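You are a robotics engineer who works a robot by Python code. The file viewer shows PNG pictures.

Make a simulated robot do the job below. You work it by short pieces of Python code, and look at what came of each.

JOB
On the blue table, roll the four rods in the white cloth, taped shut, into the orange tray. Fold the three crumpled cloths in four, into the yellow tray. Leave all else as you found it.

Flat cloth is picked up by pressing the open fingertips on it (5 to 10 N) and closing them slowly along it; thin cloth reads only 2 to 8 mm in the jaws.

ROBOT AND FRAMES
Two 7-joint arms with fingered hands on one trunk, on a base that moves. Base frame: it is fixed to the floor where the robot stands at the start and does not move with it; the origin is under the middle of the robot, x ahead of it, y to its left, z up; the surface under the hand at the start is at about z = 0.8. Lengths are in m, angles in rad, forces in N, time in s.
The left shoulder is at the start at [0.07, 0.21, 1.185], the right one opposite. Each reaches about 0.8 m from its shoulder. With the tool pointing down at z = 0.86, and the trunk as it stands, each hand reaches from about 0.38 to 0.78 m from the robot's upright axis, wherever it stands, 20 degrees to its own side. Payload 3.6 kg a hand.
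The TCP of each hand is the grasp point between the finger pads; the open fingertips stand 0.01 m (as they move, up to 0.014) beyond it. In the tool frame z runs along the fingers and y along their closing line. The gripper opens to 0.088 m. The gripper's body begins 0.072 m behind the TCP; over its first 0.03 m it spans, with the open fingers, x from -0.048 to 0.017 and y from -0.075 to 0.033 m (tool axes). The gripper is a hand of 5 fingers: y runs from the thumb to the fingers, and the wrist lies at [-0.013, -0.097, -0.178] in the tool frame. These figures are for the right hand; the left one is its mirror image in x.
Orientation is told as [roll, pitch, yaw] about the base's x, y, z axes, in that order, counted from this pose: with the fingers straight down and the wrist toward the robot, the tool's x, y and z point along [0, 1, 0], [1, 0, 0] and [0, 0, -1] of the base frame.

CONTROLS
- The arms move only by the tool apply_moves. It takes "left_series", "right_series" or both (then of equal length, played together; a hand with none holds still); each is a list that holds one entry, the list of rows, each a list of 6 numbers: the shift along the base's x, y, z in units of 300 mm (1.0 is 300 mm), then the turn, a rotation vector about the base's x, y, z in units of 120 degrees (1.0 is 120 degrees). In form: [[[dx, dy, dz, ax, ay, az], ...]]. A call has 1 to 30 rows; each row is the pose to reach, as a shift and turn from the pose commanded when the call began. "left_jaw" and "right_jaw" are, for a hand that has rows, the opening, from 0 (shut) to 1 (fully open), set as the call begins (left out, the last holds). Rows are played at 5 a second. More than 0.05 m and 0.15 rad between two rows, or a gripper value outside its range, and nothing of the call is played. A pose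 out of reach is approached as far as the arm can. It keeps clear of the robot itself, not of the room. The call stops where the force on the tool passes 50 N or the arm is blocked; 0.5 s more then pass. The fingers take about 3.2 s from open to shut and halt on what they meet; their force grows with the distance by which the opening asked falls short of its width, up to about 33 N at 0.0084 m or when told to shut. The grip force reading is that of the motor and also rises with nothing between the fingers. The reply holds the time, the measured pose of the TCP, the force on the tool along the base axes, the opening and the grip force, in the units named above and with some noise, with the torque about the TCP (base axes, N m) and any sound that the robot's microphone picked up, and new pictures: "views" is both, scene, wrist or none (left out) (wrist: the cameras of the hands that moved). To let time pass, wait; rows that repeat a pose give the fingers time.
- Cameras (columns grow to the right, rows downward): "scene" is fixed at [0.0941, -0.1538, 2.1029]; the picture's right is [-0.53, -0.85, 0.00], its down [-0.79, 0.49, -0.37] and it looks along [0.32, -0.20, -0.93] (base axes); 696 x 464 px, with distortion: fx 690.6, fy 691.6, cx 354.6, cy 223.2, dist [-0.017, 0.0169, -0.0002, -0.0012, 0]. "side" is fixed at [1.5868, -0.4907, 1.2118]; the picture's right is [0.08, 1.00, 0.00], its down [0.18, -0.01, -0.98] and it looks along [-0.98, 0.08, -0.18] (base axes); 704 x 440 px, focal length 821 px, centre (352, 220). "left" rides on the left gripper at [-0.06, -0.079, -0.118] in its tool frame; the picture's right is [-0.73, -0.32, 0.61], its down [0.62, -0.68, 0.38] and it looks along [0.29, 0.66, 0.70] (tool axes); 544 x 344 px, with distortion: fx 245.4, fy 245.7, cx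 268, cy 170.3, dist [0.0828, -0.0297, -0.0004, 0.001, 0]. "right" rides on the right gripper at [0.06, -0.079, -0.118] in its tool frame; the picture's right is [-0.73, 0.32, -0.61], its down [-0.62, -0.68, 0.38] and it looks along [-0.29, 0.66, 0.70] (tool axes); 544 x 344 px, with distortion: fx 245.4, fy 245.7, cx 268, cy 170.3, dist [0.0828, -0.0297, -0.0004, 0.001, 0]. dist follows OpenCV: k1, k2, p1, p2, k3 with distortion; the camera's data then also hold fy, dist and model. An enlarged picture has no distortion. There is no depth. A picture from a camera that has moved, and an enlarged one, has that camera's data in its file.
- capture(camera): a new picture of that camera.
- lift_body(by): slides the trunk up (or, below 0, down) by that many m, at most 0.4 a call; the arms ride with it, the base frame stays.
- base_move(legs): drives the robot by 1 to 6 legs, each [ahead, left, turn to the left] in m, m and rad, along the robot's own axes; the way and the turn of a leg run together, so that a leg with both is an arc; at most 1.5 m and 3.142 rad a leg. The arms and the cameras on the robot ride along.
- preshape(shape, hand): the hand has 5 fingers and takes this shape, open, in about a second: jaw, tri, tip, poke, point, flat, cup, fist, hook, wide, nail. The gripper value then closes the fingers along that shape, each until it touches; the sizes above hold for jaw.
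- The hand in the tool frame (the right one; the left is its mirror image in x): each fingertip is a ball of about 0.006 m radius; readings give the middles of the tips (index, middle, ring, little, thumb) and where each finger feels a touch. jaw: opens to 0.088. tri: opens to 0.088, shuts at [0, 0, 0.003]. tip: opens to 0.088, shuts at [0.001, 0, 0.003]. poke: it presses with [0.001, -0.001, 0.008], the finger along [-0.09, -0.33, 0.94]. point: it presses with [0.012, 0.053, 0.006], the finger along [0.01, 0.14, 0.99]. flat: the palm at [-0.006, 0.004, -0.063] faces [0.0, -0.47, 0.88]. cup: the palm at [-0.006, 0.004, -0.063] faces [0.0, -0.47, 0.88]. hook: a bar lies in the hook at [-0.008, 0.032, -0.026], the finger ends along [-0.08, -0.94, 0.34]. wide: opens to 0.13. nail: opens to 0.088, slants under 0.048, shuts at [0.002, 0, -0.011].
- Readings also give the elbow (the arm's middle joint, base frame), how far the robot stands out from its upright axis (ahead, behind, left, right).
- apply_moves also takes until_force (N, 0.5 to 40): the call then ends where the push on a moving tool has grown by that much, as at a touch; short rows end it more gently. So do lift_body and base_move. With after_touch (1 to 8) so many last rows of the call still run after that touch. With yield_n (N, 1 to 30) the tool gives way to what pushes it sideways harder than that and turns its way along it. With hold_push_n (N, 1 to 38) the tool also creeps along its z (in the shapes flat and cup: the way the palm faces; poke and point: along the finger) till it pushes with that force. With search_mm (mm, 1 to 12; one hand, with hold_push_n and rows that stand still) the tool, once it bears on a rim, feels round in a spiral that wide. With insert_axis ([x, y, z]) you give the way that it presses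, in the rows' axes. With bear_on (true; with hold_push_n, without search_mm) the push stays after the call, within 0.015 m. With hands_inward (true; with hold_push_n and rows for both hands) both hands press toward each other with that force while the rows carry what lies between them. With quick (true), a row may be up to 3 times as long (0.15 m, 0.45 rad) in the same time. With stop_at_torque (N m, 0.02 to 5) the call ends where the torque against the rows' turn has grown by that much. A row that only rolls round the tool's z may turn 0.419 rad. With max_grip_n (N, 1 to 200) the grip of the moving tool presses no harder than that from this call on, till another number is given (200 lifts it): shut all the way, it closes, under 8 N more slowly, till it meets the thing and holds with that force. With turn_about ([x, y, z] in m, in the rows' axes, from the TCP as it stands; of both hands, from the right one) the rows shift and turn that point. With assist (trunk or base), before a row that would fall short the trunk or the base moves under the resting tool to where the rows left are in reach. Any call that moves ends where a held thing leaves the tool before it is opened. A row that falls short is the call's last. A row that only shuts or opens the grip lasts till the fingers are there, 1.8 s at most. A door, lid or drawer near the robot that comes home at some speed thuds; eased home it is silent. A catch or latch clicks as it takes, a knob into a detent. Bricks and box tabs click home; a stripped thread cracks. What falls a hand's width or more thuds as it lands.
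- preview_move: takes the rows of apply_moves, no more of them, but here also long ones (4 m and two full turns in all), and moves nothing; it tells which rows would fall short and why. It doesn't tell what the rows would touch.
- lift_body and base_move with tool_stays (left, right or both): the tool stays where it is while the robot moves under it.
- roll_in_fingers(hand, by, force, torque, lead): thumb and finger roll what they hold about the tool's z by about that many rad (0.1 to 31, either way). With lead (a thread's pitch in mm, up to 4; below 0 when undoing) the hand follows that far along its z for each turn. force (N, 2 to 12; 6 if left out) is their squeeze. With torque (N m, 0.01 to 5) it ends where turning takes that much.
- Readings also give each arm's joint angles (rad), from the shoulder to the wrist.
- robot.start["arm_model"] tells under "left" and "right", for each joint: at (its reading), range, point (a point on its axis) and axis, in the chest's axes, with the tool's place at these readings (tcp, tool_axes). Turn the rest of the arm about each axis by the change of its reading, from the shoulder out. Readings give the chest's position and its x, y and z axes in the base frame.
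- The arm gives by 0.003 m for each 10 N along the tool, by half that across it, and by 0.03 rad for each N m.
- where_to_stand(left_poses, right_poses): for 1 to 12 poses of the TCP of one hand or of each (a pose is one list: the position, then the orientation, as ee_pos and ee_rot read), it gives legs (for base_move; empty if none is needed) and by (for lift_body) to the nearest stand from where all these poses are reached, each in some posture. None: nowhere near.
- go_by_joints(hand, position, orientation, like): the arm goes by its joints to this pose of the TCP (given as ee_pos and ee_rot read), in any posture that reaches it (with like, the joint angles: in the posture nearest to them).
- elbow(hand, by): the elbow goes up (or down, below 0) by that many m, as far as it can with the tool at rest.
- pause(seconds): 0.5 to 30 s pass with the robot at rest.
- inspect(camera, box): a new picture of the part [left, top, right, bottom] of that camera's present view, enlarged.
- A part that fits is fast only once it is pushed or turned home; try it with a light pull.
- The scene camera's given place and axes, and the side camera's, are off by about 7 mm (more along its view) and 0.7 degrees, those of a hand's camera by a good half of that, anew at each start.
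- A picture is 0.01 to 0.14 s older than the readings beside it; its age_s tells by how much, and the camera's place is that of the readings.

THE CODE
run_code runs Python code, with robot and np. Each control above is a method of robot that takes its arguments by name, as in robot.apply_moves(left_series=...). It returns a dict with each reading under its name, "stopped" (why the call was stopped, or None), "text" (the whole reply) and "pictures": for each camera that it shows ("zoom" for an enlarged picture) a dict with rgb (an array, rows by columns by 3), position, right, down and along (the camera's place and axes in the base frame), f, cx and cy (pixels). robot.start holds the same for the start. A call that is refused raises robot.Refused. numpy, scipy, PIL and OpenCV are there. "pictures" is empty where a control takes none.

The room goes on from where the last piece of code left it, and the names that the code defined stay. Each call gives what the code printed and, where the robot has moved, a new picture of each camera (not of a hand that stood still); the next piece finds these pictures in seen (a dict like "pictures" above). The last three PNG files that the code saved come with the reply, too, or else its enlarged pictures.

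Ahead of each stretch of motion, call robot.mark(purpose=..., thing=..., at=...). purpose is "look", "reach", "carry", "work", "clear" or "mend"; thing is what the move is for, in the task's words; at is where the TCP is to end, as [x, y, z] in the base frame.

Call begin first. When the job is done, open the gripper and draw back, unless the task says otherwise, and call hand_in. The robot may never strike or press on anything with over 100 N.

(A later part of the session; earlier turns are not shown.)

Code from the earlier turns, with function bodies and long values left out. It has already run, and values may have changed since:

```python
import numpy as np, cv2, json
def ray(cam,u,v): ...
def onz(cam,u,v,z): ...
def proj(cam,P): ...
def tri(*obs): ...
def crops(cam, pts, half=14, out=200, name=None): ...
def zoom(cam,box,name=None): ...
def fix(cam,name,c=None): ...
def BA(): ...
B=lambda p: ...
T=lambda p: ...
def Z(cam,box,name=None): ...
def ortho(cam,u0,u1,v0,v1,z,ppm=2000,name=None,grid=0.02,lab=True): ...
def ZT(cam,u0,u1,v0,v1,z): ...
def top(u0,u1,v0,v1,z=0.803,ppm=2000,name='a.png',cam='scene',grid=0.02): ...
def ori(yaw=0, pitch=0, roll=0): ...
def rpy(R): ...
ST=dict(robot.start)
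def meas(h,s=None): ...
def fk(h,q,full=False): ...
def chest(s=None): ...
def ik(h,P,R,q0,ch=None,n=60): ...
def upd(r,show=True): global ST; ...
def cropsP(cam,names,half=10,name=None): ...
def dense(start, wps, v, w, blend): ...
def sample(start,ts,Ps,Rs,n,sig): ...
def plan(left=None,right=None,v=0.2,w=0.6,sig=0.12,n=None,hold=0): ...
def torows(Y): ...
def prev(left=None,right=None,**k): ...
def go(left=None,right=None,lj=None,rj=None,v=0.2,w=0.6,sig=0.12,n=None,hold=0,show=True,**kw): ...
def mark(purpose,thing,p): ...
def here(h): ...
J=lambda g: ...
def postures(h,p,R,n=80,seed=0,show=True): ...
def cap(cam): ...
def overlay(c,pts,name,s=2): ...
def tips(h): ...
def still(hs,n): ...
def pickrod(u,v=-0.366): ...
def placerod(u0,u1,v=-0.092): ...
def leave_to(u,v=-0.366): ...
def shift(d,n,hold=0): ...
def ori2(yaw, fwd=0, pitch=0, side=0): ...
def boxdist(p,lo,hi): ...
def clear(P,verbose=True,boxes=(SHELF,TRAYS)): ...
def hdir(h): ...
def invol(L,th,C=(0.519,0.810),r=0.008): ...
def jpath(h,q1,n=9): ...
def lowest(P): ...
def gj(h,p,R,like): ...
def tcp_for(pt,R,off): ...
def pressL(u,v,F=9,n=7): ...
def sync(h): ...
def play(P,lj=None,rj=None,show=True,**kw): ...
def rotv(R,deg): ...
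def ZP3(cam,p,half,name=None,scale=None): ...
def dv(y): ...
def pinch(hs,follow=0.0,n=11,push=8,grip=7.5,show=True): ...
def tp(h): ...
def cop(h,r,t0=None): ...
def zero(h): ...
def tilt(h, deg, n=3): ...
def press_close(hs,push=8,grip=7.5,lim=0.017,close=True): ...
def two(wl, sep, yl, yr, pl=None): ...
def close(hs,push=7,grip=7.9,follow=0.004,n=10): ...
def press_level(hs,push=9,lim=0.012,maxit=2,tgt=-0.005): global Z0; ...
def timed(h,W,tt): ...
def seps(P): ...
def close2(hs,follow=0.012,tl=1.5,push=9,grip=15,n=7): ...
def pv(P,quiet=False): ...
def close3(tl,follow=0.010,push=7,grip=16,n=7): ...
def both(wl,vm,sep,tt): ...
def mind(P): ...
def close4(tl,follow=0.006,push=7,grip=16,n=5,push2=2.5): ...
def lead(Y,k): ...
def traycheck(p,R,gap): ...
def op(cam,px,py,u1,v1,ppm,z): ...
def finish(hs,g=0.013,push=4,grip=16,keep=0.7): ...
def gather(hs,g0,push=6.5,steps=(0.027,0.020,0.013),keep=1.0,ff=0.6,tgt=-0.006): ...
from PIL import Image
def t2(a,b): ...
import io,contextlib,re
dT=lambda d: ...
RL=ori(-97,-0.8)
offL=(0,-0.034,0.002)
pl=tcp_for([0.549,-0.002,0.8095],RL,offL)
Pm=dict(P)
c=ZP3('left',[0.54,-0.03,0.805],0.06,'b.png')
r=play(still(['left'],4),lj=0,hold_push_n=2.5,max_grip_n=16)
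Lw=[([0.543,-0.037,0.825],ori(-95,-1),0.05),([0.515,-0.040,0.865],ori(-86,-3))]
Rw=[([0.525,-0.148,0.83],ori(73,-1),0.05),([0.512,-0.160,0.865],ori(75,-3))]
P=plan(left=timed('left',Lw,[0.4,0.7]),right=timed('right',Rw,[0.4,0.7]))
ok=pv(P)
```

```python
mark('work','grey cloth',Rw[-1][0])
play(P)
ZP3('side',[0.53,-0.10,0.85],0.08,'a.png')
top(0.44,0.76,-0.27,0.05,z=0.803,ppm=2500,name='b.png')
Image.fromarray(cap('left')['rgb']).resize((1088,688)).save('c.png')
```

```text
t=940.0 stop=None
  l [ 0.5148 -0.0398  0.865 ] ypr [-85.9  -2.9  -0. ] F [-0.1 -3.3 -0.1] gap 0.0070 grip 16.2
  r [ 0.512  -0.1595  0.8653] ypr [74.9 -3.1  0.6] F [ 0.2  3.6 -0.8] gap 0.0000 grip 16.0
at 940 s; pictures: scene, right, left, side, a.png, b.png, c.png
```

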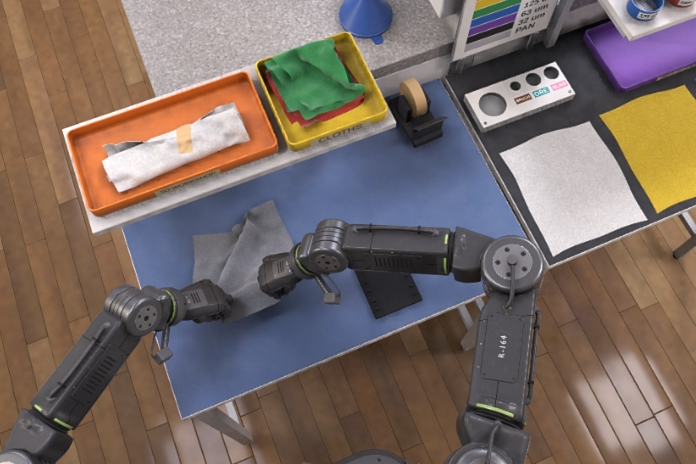

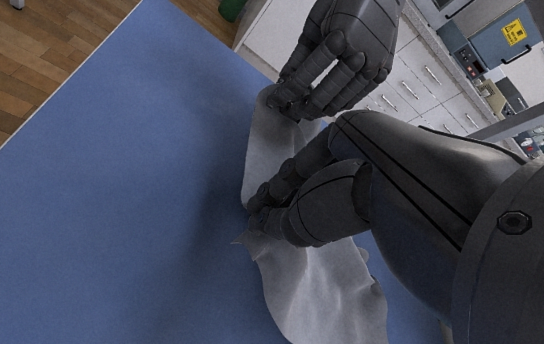

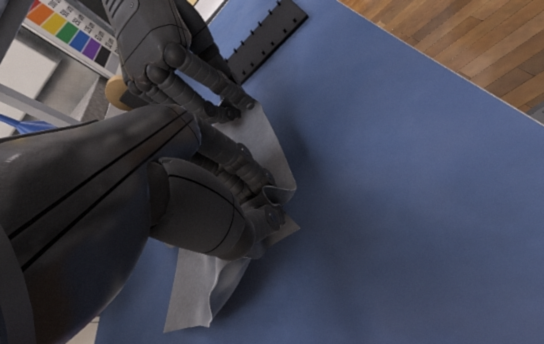

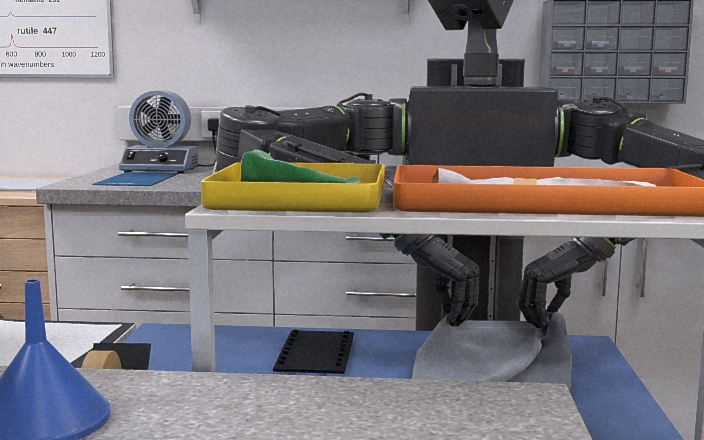

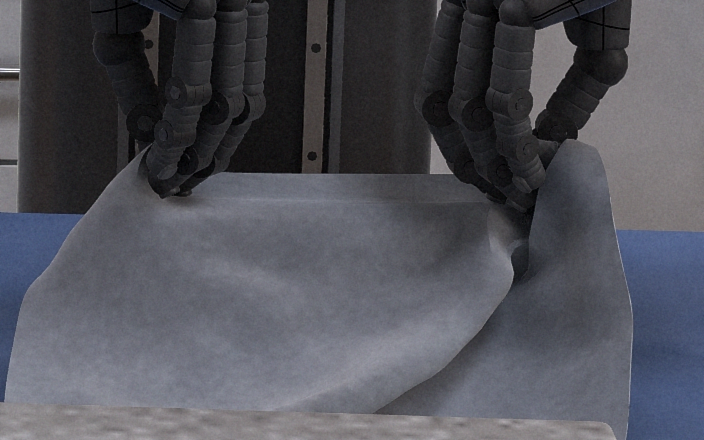

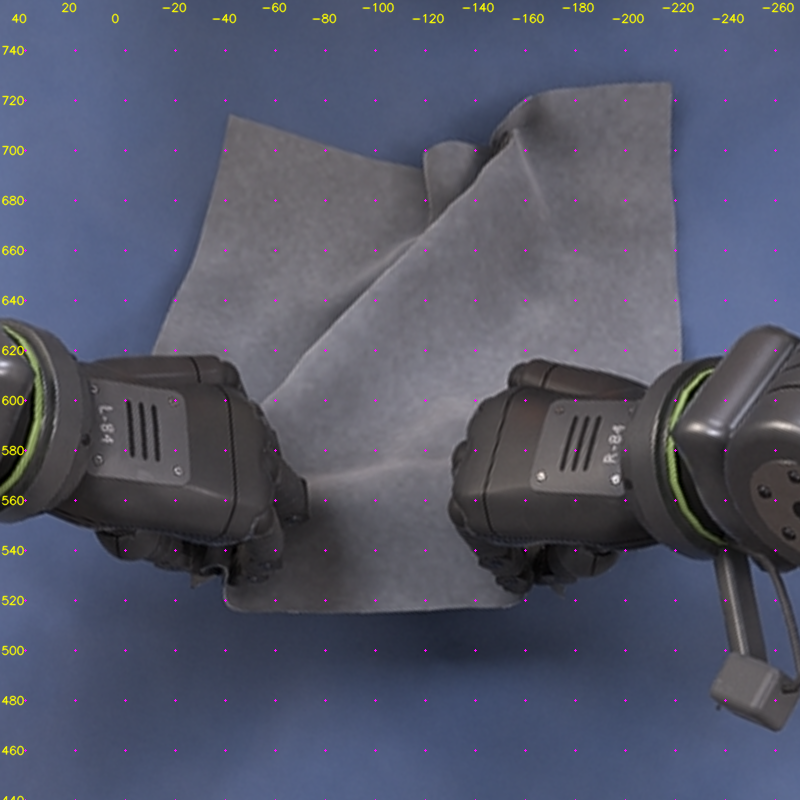

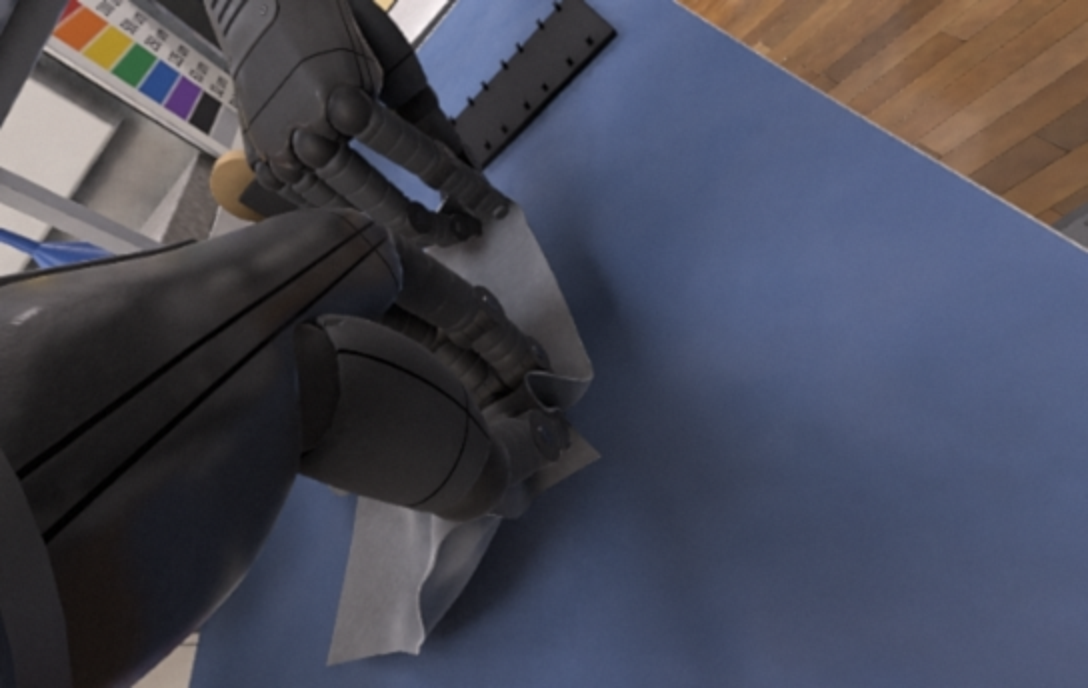

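```python
def both2(wl,vm,sep,tt,dl=0):
    Lw=[([w[0],vm+sep/2,w[1]],ori2(-w[2]-dl,w[3],-4)) for w in wl];Rw=[([w[0],vm-sep/2,w[1]],ori2(w[2],w[3],-4)) for w in wl]
    return plan(left=timed('left',Lw,tt),right=timed('right',Rw,tt))
P=both2([(0.47,0.93,76,0),(0.435,1.02,77,0),(0.42,1.075,77,0)],-0.108,0.1165,[0.6,0.7,0.6],3)
pv(P);seps(P);print(mind(P))
r=robot.preview_move(**{h+'_series':torows(Y) for h,Y in P.items()})
if 'every row is in reach' in r['text'] and mind(P).min()>0.01:
    mark('work','grey cloth',[0.42,-0.166,1.075])
    play(P)
    ZP3('side',[0.44,-0.11,0.93],0.16,'a.png')
    Image.fromarray(cap('left')['rgb']).resize((1088,688)).save('b.png')
    Image.fromarray(cap('right')['rgb']).resize((1088,688)).save('c.png')
```

```text
['every row is in reach'] 12
left shelf clearance (np.float64(0.091), 0, 0) ik err 0.0001 q [ 1.71  0.81 -1.26  2.03  1.93 -1.18 -0.12] elbow [0.3076 0.3136 1.1453]
right shelf clearance (np.float64(0.113), 0, 0) ik err 0.0001 q [ 1.98  0.9  -1.58  2.06  2.07 -1.01 -0.18] elbow [ 0.276  -0.5311  1.1917]
hands apart -0.009 9
left table clearance (np.float64(0.067), 0, 5)
right table clearance (np.float64(0.067), 0, 5)
sep [0.12  0.119 0.118 0.117 0.117 0.116 0.116 0.116 0.117 0.117 0.117 0.117]
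[0.06  0.059 0.058 0.058 0.057 0.057 0.057 0.057 0.057 0.057 0.057 0.057]
t=942.8 stop=None
  l [ 0.4201 -0.0493  1.0744] ypr [-79.9  -3.6   0.1] F [-0.4 -2.   0.2] gap 0.0070 grip 16.1
  r [ 0.4203 -0.1664  1.0751] ypr [76.5 -3.9  0.3] F [ 0.1  2.1 -0.5] gap 0.0000 grip 15.9
at 944 s; pictures: scene, right, left, side, a.png, b.png, c.png
```

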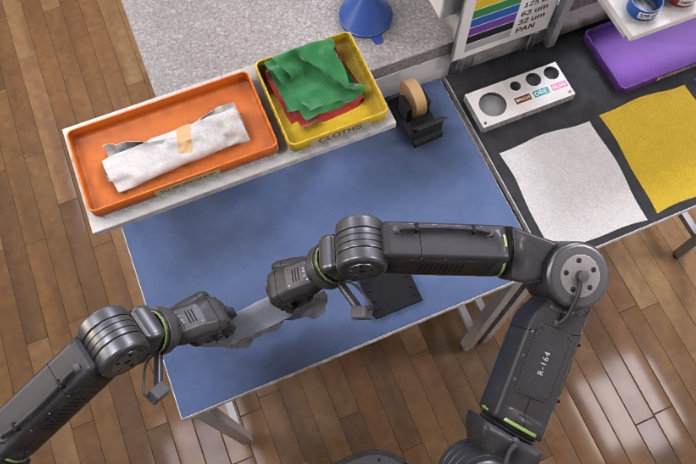

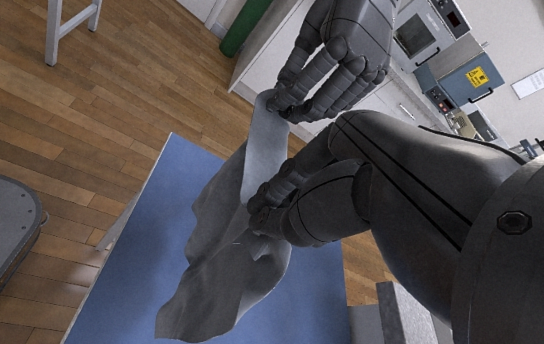

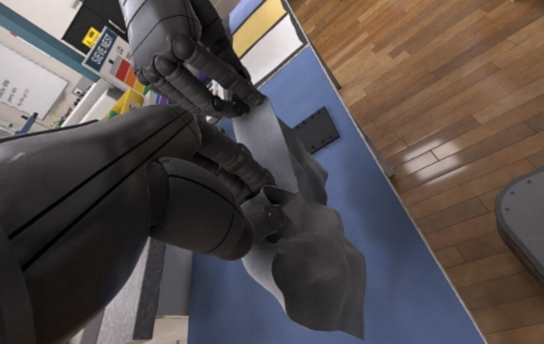

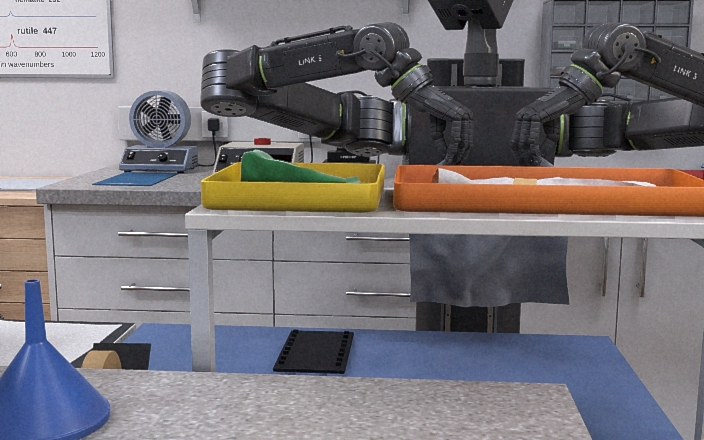

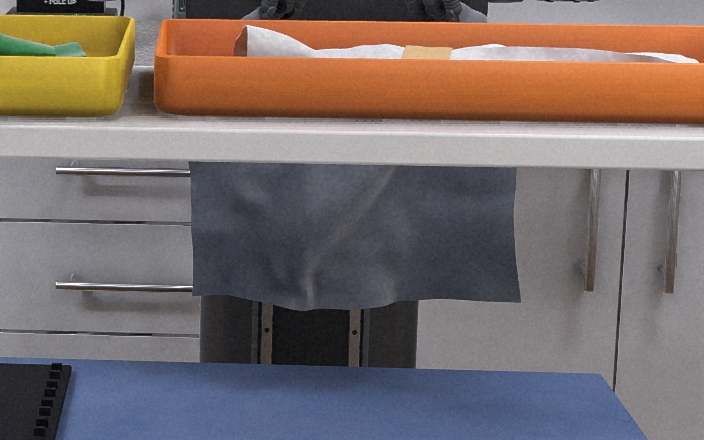

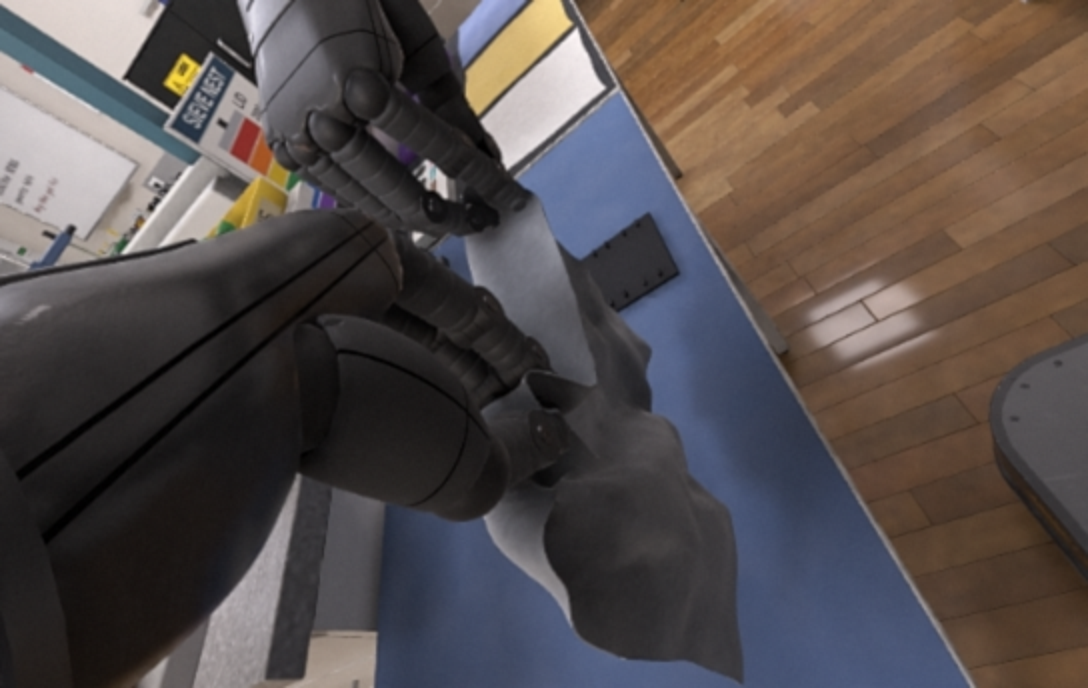

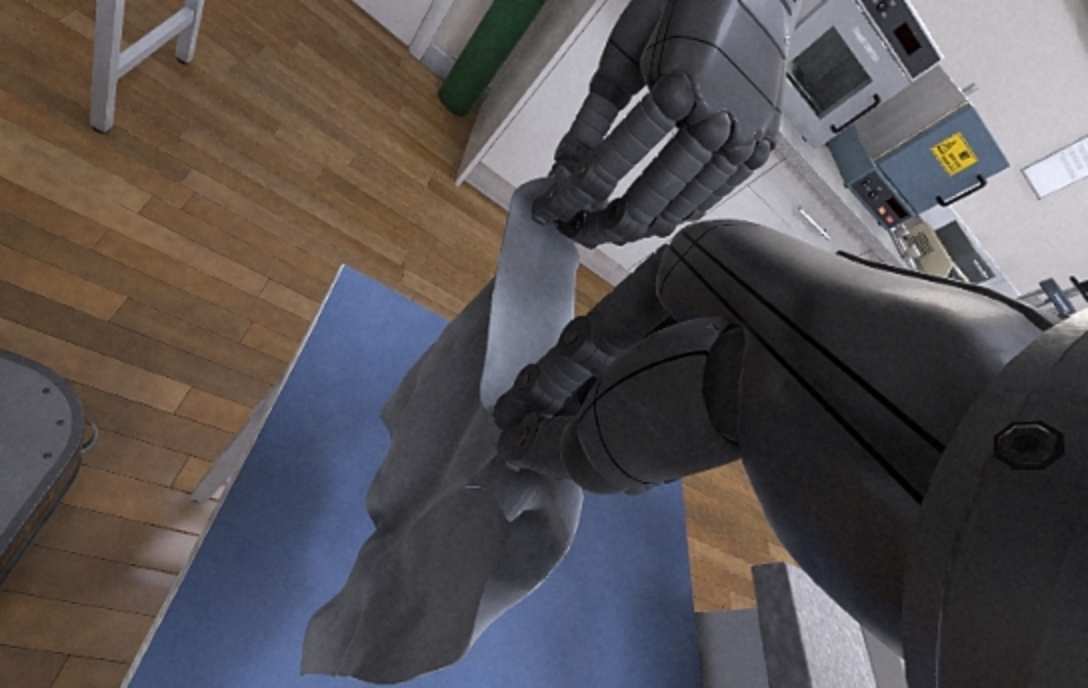

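```python
sd=ZP3('side',[0.44,-0.11,0.93],0.16)
L_=cap('left');R_=cap('right')
p,e=tri((sd,520,302),(L_,743/2,682/2));print('left',T(p),e)
p,e=tri((sd,192,294),(R_,302/2,670/2));print('right',T(p),e)
p,e=tri((sd,520,302),(R_,382/2,412/2));print('left via R',T(p),e)
p,e=tri((sd,308,310),(R_,375/2,530/2));print('mid',T(p),e)
```

```text
left [0.4599 0.0049 0.8783] [0.0017, 0.0017]
right [ 0.4399 -0.2238  0.8727] [0.0009, 0.0009]
left via R [ 0.4466 -0.0245  0.8571] [0.038, 0.038]
mid [ 0.4575 -0.1451  0.8669] [0.0035, 0.0035]
at 946 s; pictures: 2078_zoom.png
```

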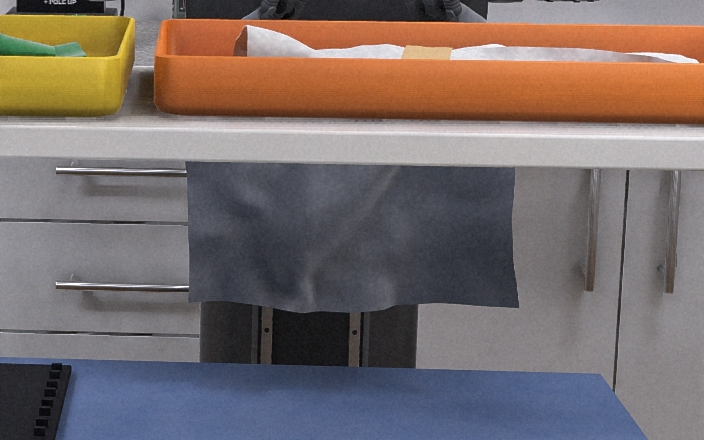

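```python
wl=[(0.408,1.042,77,0),(0.432,0.998,75,0),(0.515,0.937,71,0),(0.61,0.886,66,3),(0.645,0.880,64,10)]
P=both2(wl,-0.108,0.114,[0.5,0.55,0.9,0.95,0.55],3)
pv(P);seps(P);print(mind(P))
def okP(P,lim=0.004):
    b=io.StringIO()
    with contextlib.redirect_stdout(b): clear(P)
    cl=[float(x) for x in re.findall(r'clearance \(np.float64\((-?[\d.]+)\)',b.getvalue())]
    r=robot.preview_move(**{h+'_series':torows(Y) for h,Y in P.items()})
    return 'every row is in reach' in r['text'] and min(cl)>lim and (len(P)<2 or mind(P).min()>0.006)
if okP(P):
    mark('work','grey cloth',[0.645,-0.165,0.88])
    play(P)
    top(0.40,0.74,-0.28,0.06,z=0.803,ppm=2400,name='a.png')
    Image.fromarray(cap('left')['rgb']).resize((1088,688)).save('b.png')
    Image.fromarray(cap('right')['rgb']).resize((1088,688)).save('c.png')
```

```text
['every row is in reach'] 20
left shelf clearance (np.float64(0.022), 19, 0) ik err 0.0 q [ 1.36  0.51 -1.42  1.29  1.62 -0.79 -0.57] elbow [0.355  0.2353 1.0506]
right shelf clearance (np.float64(0.028), 19, 0) ik err 0.0001 q [ 1.52  0.56 -1.7   1.33  1.79 -0.63 -0.53] elbow [ 0.3535 -0.4485  1.0887]
hands apart -0.012 3
left table clearance (np.float64(0.082), 19, 5)
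right table clearance (np.float64(0.082), 18, 5)
sep [0.116 0.115 0.115 0.114 0.114 0.114 0.114 0.114 0.114 0.114 0.114 0.114 0.114 0.114 0.114 0.114 0.114 0.114 0.114 0.114]
[0.057 0.056 0.056 0.055 0.055 0.055 0.055 0.055 0.055 0.055 0.055 0.055 0.055 0.055 0.055 0.055 0.055 0.055 0.055 0.055]
t=950.1 stop=None
  l [ 0.6447 -0.0506  0.8796] ypr [-67.8  -7.6   9.1] F [-0.1 -1.8 -1. ] gap 0.0066 grip 16.3
  r [ 0.6452 -0.1649  0.8792] ypr [64.9 -8.2 -8.4] F [-0.5  2.  -0.4] gap 0.0000 grip 15.8
at 950 s; pictures: scene, right, left, side, a.png, b.png, c.png
```

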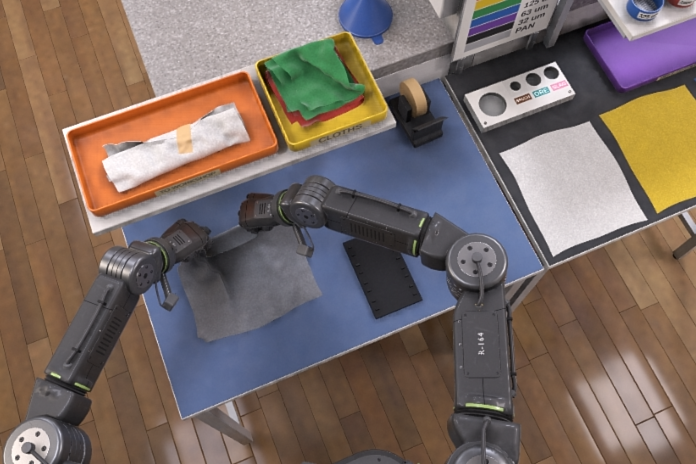

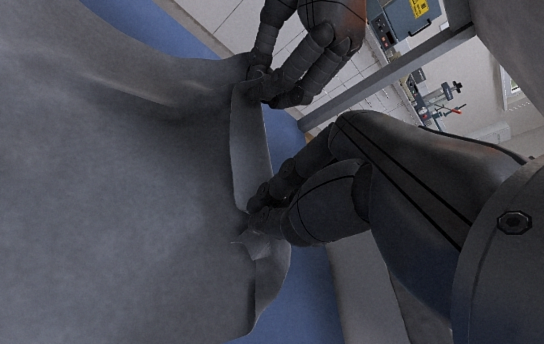

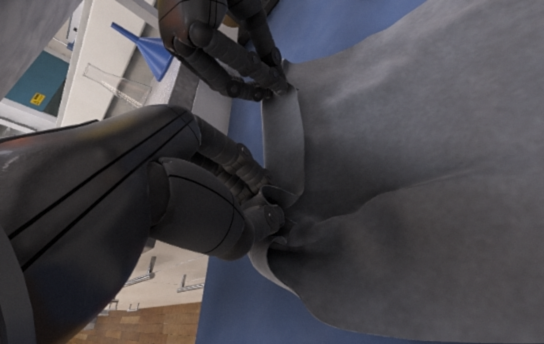

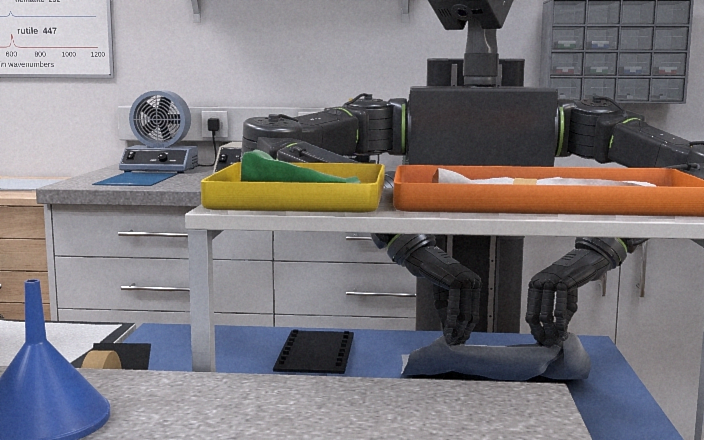

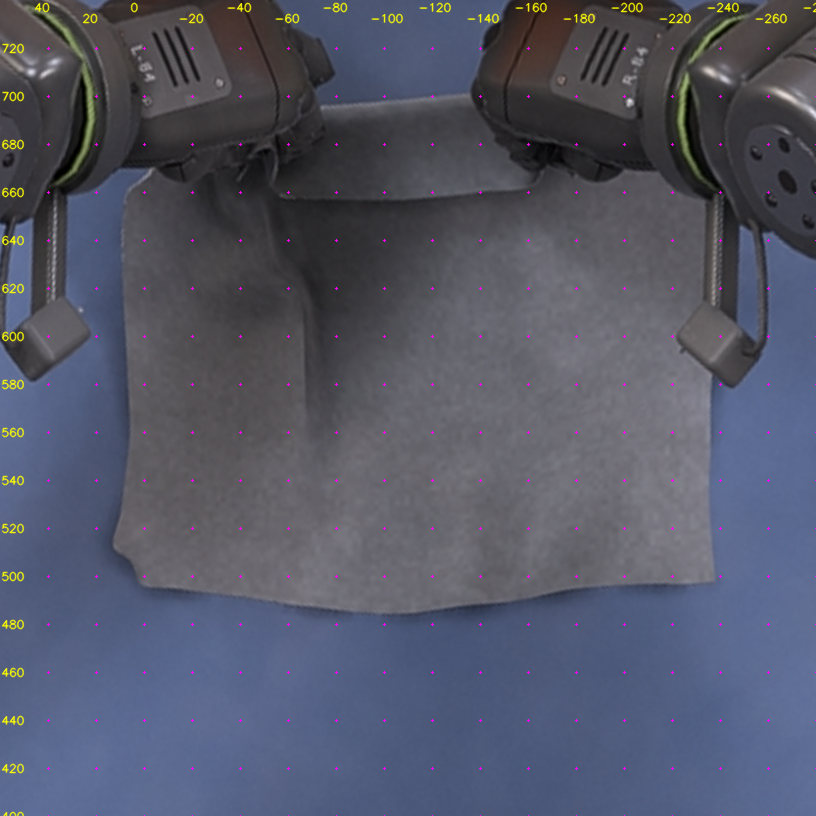

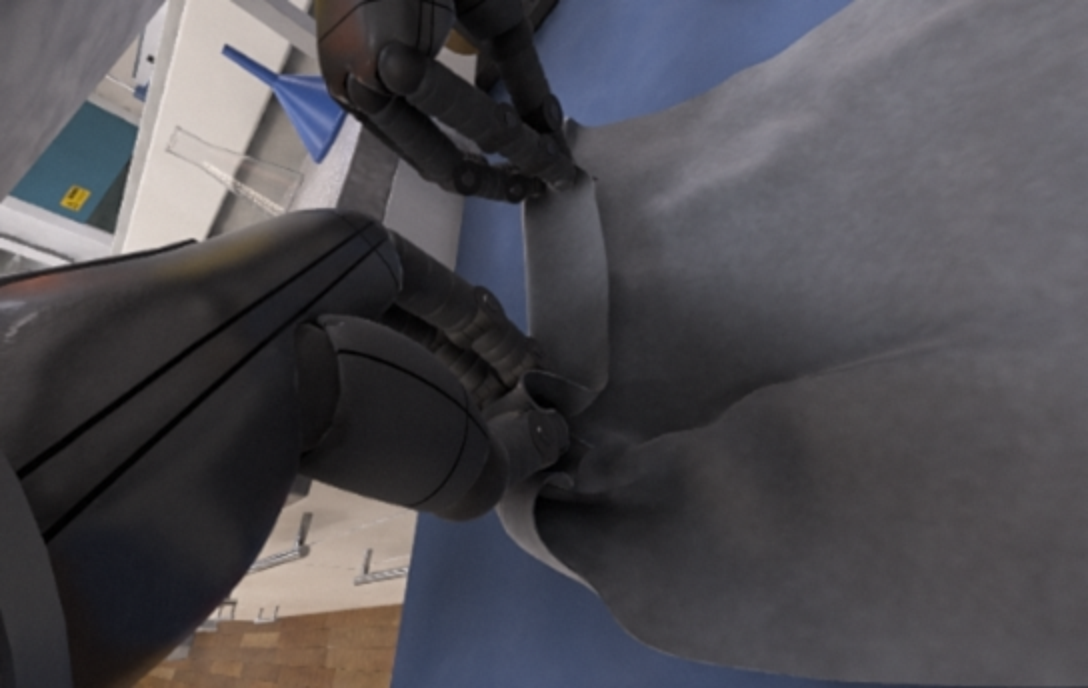

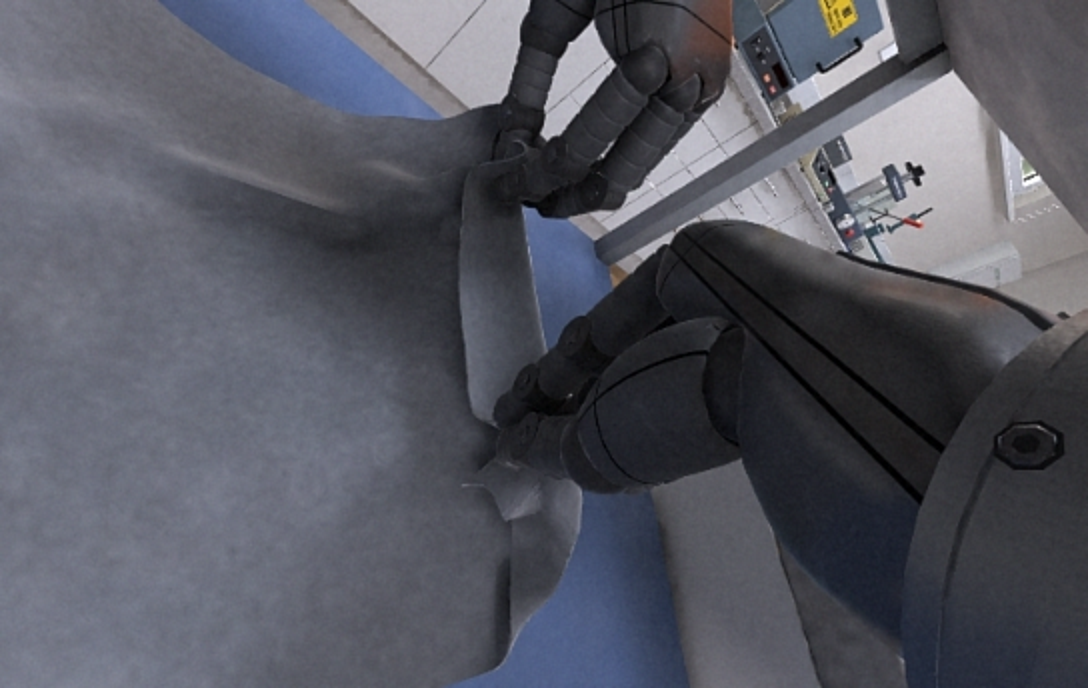

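```python
ZP3('scene',[0.505,0.0,0.803],0.035,'c.png')
wl=[(0.62,0.895,67,4),(0.565,0.873,72,0),(0.527,0.841,76,0),(0.515,0.826,77,0)]
P=both2(wl,-0.117,0.114,[0.55,0.7,0.65,0.4],4)
pv(P);seps(P);print(mind(P))
if okP(P):
    mark('work','grey cloth',[0.515,-0.174,0.826])
    play(P)
    top(0.42,0.70,-0.28,0.06,z=0.803,ppm=2600,name='a.png')
    ZP3('side',[0.56,-0.115,0.83],0.10,'b.png')
```

```text
['every row is in reach'] 14
left shelf clearance (np.float64(0.022), 0, 0) ik err 0.0002 q [ 1.24  0.66 -1.45  1.65  1.67 -0.87 -0.57] elbow [0.3266 0.2758 1.0232]
right shelf clearance (np.float64(0.028), 0, 0) ik err 0.0002 q [ 1.44  0.76 -1.74  1.7   1.82 -0.69 -0.59] elbow [ 0.32   -0.4996  1.0697]
hands apart -0.012 13
left table clearance (np.float64(0.024), 13, 5)
right table clearance (np.float64(0.024), 13, 5)
sep [0.114 0.114 0.114 0.114 0.114 0.114 0.114 0.114 0.114 0.114 0.114 0.114 0.114 0.114]
[0.056 0.056 0.056 0.056 0.056 0.056 0.056 0.056 0.056 0.056 0.056 0.056 0.056 0.056]
t=953.4 stop=None
  l [ 0.515  -0.0597  0.8253] ypr [-80.7  -3.7   0.1] F [-0.9 -1.3  0.4] gap 0.0065 grip 16.1
  r [ 0.5149 -0.174   0.8254] ypr [76.7 -4.2  0.3] F [-0.4  1.1  0.1] gap 0.0000 grip 15.9
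at 954 s; pictures: scene, right, left, side, c.png, a.png, b.png
```

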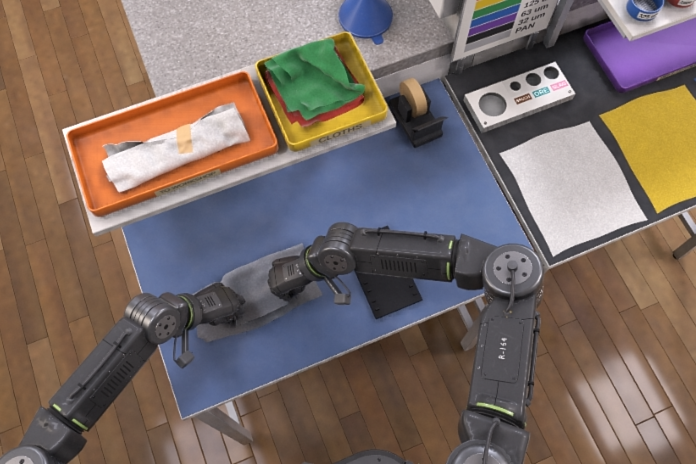

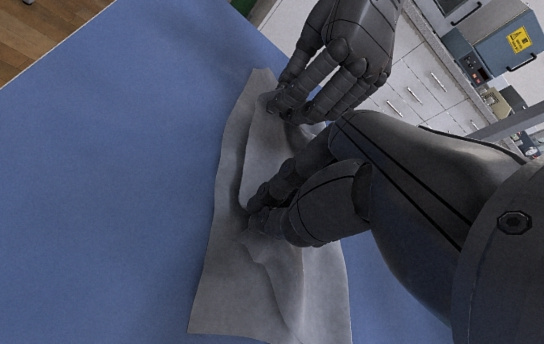

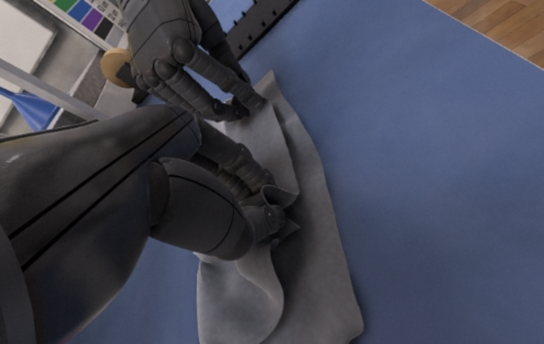

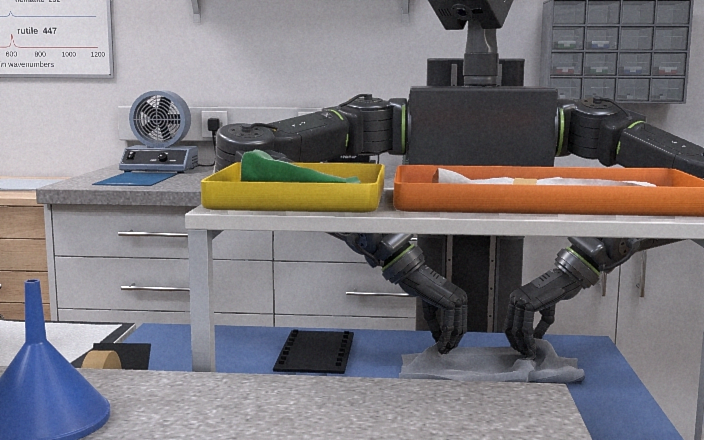

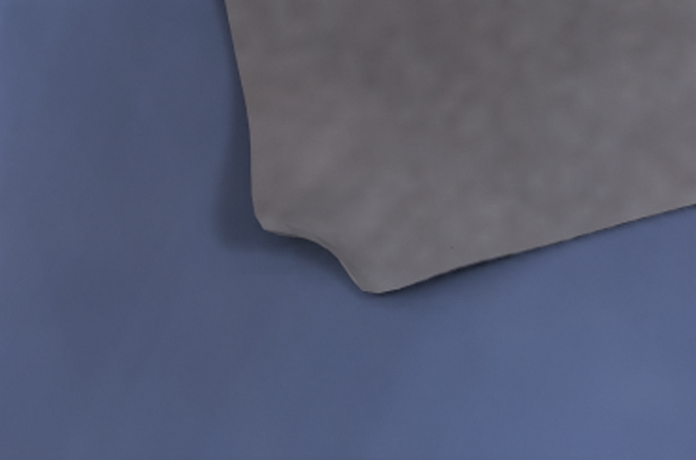

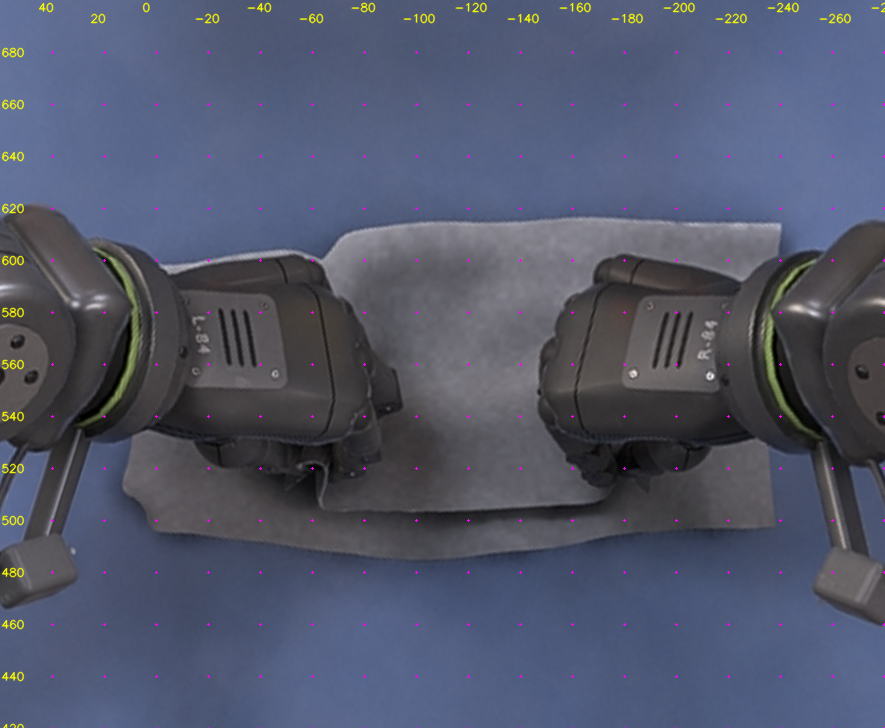

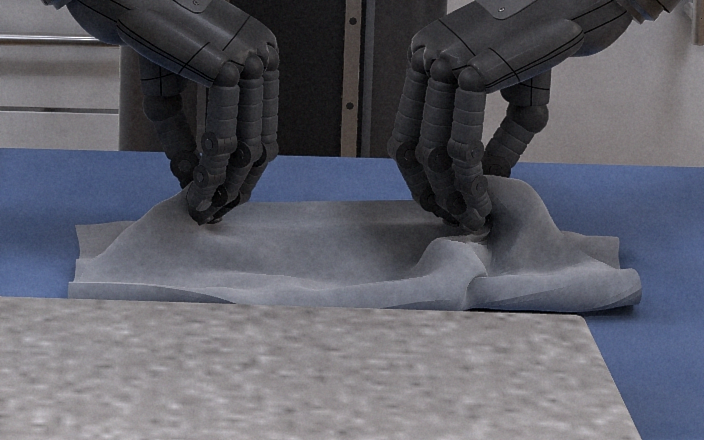

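```python
Lw=[([0.522,-0.059,0.8150],ori2(-84,0,-3))];Rw=[([0.521,-0.174,0.8145],ori2(82,0,-3))]
P=plan(left=timed('left',Lw,[0.5]),right=timed('right',Rw,[0.5]))
mark('work','grey cloth',Rw[-1][0])
r=play(P)
Yl=shift(-hdir('left')*0.030,11);Yr=shift(-hdir('right')*0.024,9,2)
mark('clear','grey cloth',np.array(Rw[-1][0])+[0,-0.024,0])
r=play({'left':Yl,'right':Yr},lj=J(0.066),rj=J(0.052),hold_push_n=2.5)
print(tp('left'),tp('right'))
Image.fromarray(cap('left')['rgb']).resize((1088,688)).save('a.png')
Image.fromarray(cap('right')['rgb']).resize((1088,688)).save('b.png')
ZP3('side',[0.56,-0.115,0.83],0.10,'c.png')
```

```text
t=955.4 stop=None
  l [ 0.5216 -0.0582  0.8142] ypr [-83.9  -2.8   0.1] F [-0.6 -1.5  0.2] gap 0.0065 grip 16.2
  r [ 0.5212 -0.1739  0.8143] ypr [81.7 -3.2  0.6] F [-0.4  1.1  0.1] gap 0.0000 grip 15.8
t=958.2 stop=None
  l [ 0.5189 -0.0289  0.8121] ypr [-83.9  -2.7   0.1] F [-0.4 -1.8  2.1] gap 0.0673 grip 0.1
  r [ 0.5179 -0.1973  0.8116] ypr [81.7 -3.   0.5] F [0.1 2.4 2.4] gap 0.0500 grip 0.0
[[ 0.5181 -0.068   0.8107]
 [ 0.5322 -0.0669  0.8106]
 [ 0.5463 -0.0667  0.8123]
 [ 0.5595 -0.0638  0.826 ]
 [ 0.5146  0.0104  0.8072]] [[ 0.5181 -0.165   0.811 ]
 [ 0.532  -0.1672  0.8101]
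 [ 0.5454 -0.169   0.8131]
 [ 0.5589 -0.1688  0.8241]
 [ 0.5131 -0.2289  0.8076]]
at 958 s; pictures: scene, right, left, side, a.png, b.png, c.png
```

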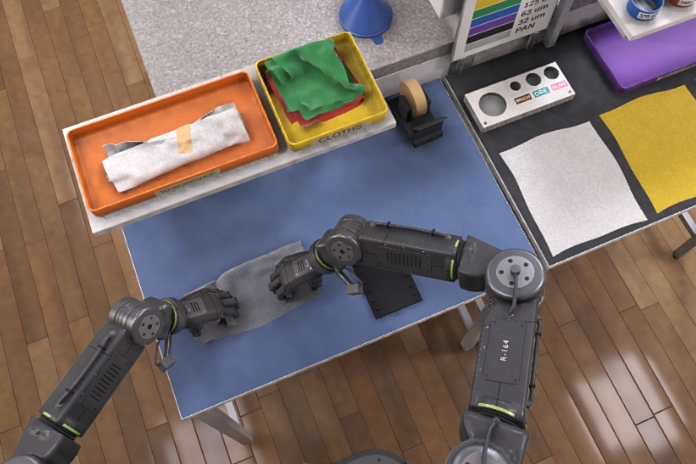

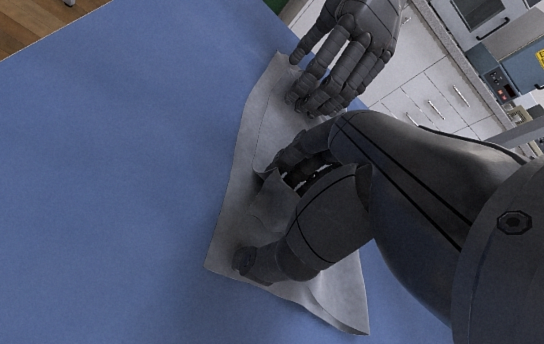

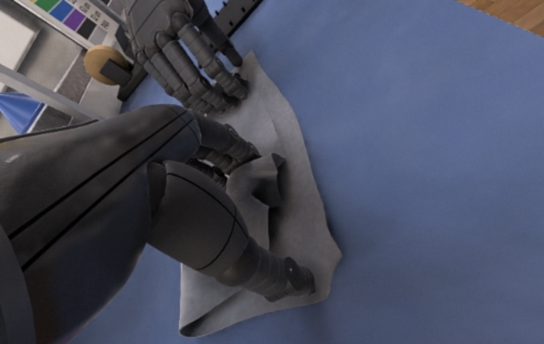

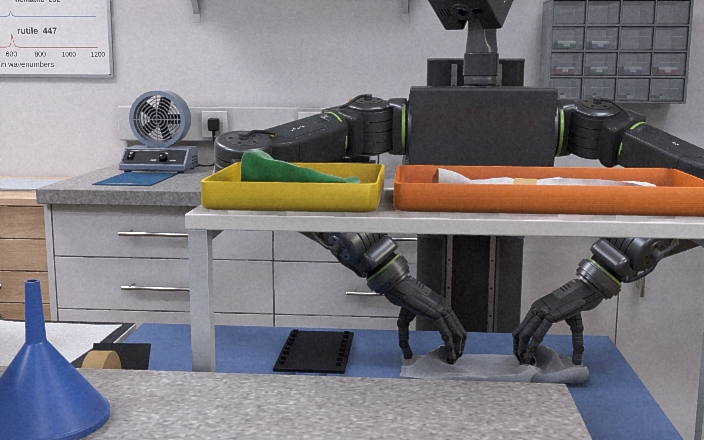

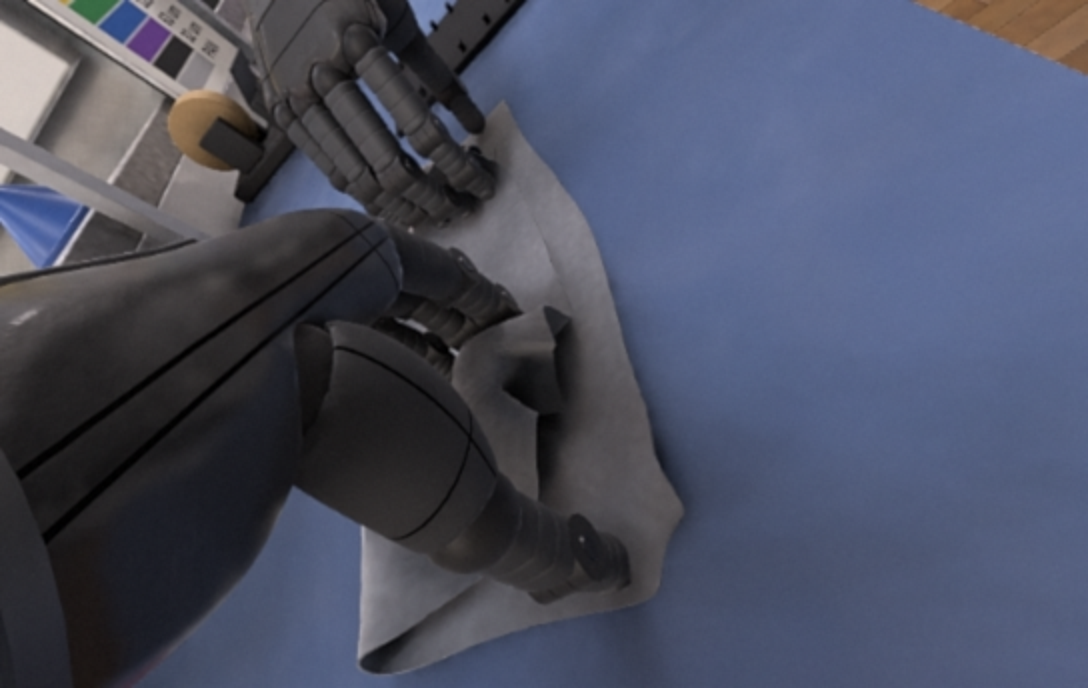

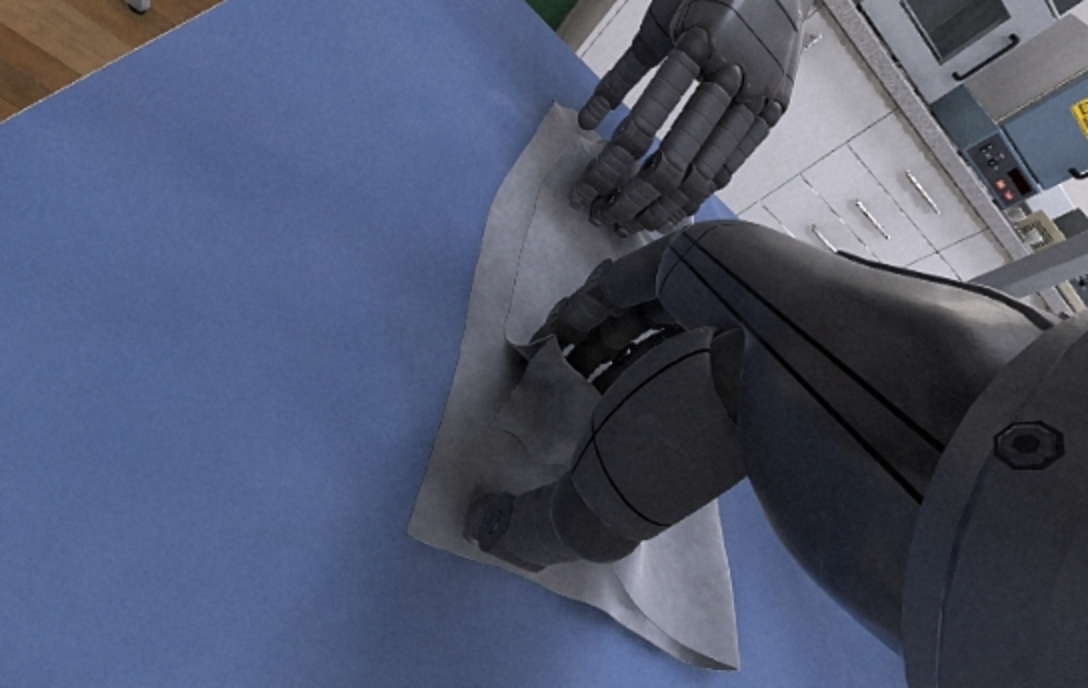

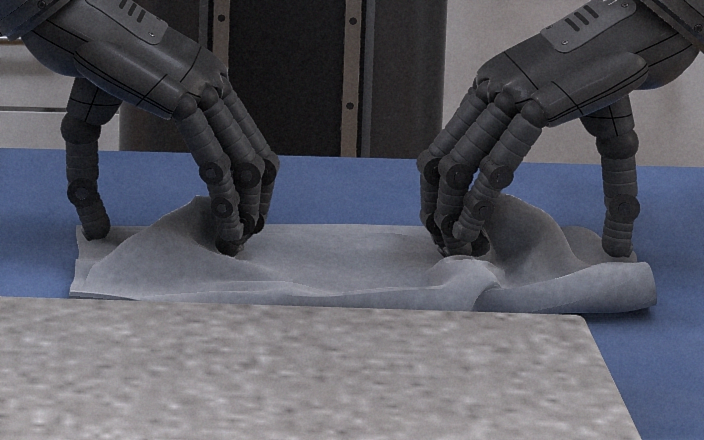

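```python
cl_=ZP3('left',[0.53,-0.035,0.81],0.05,'a.png')
cr=ZP3('right',[0.53,-0.195,0.81],0.05)
ortho(cl_,0.48,0.58,-0.09,0.03,0.804,6500,'b.png',0.01)
ortho(cr,0.48,0.58,-0.25,-0.13,0.804,6500,'c.png',0.01)
```

```text
at 958 s; pictures: a.png, b.png, c.png
```

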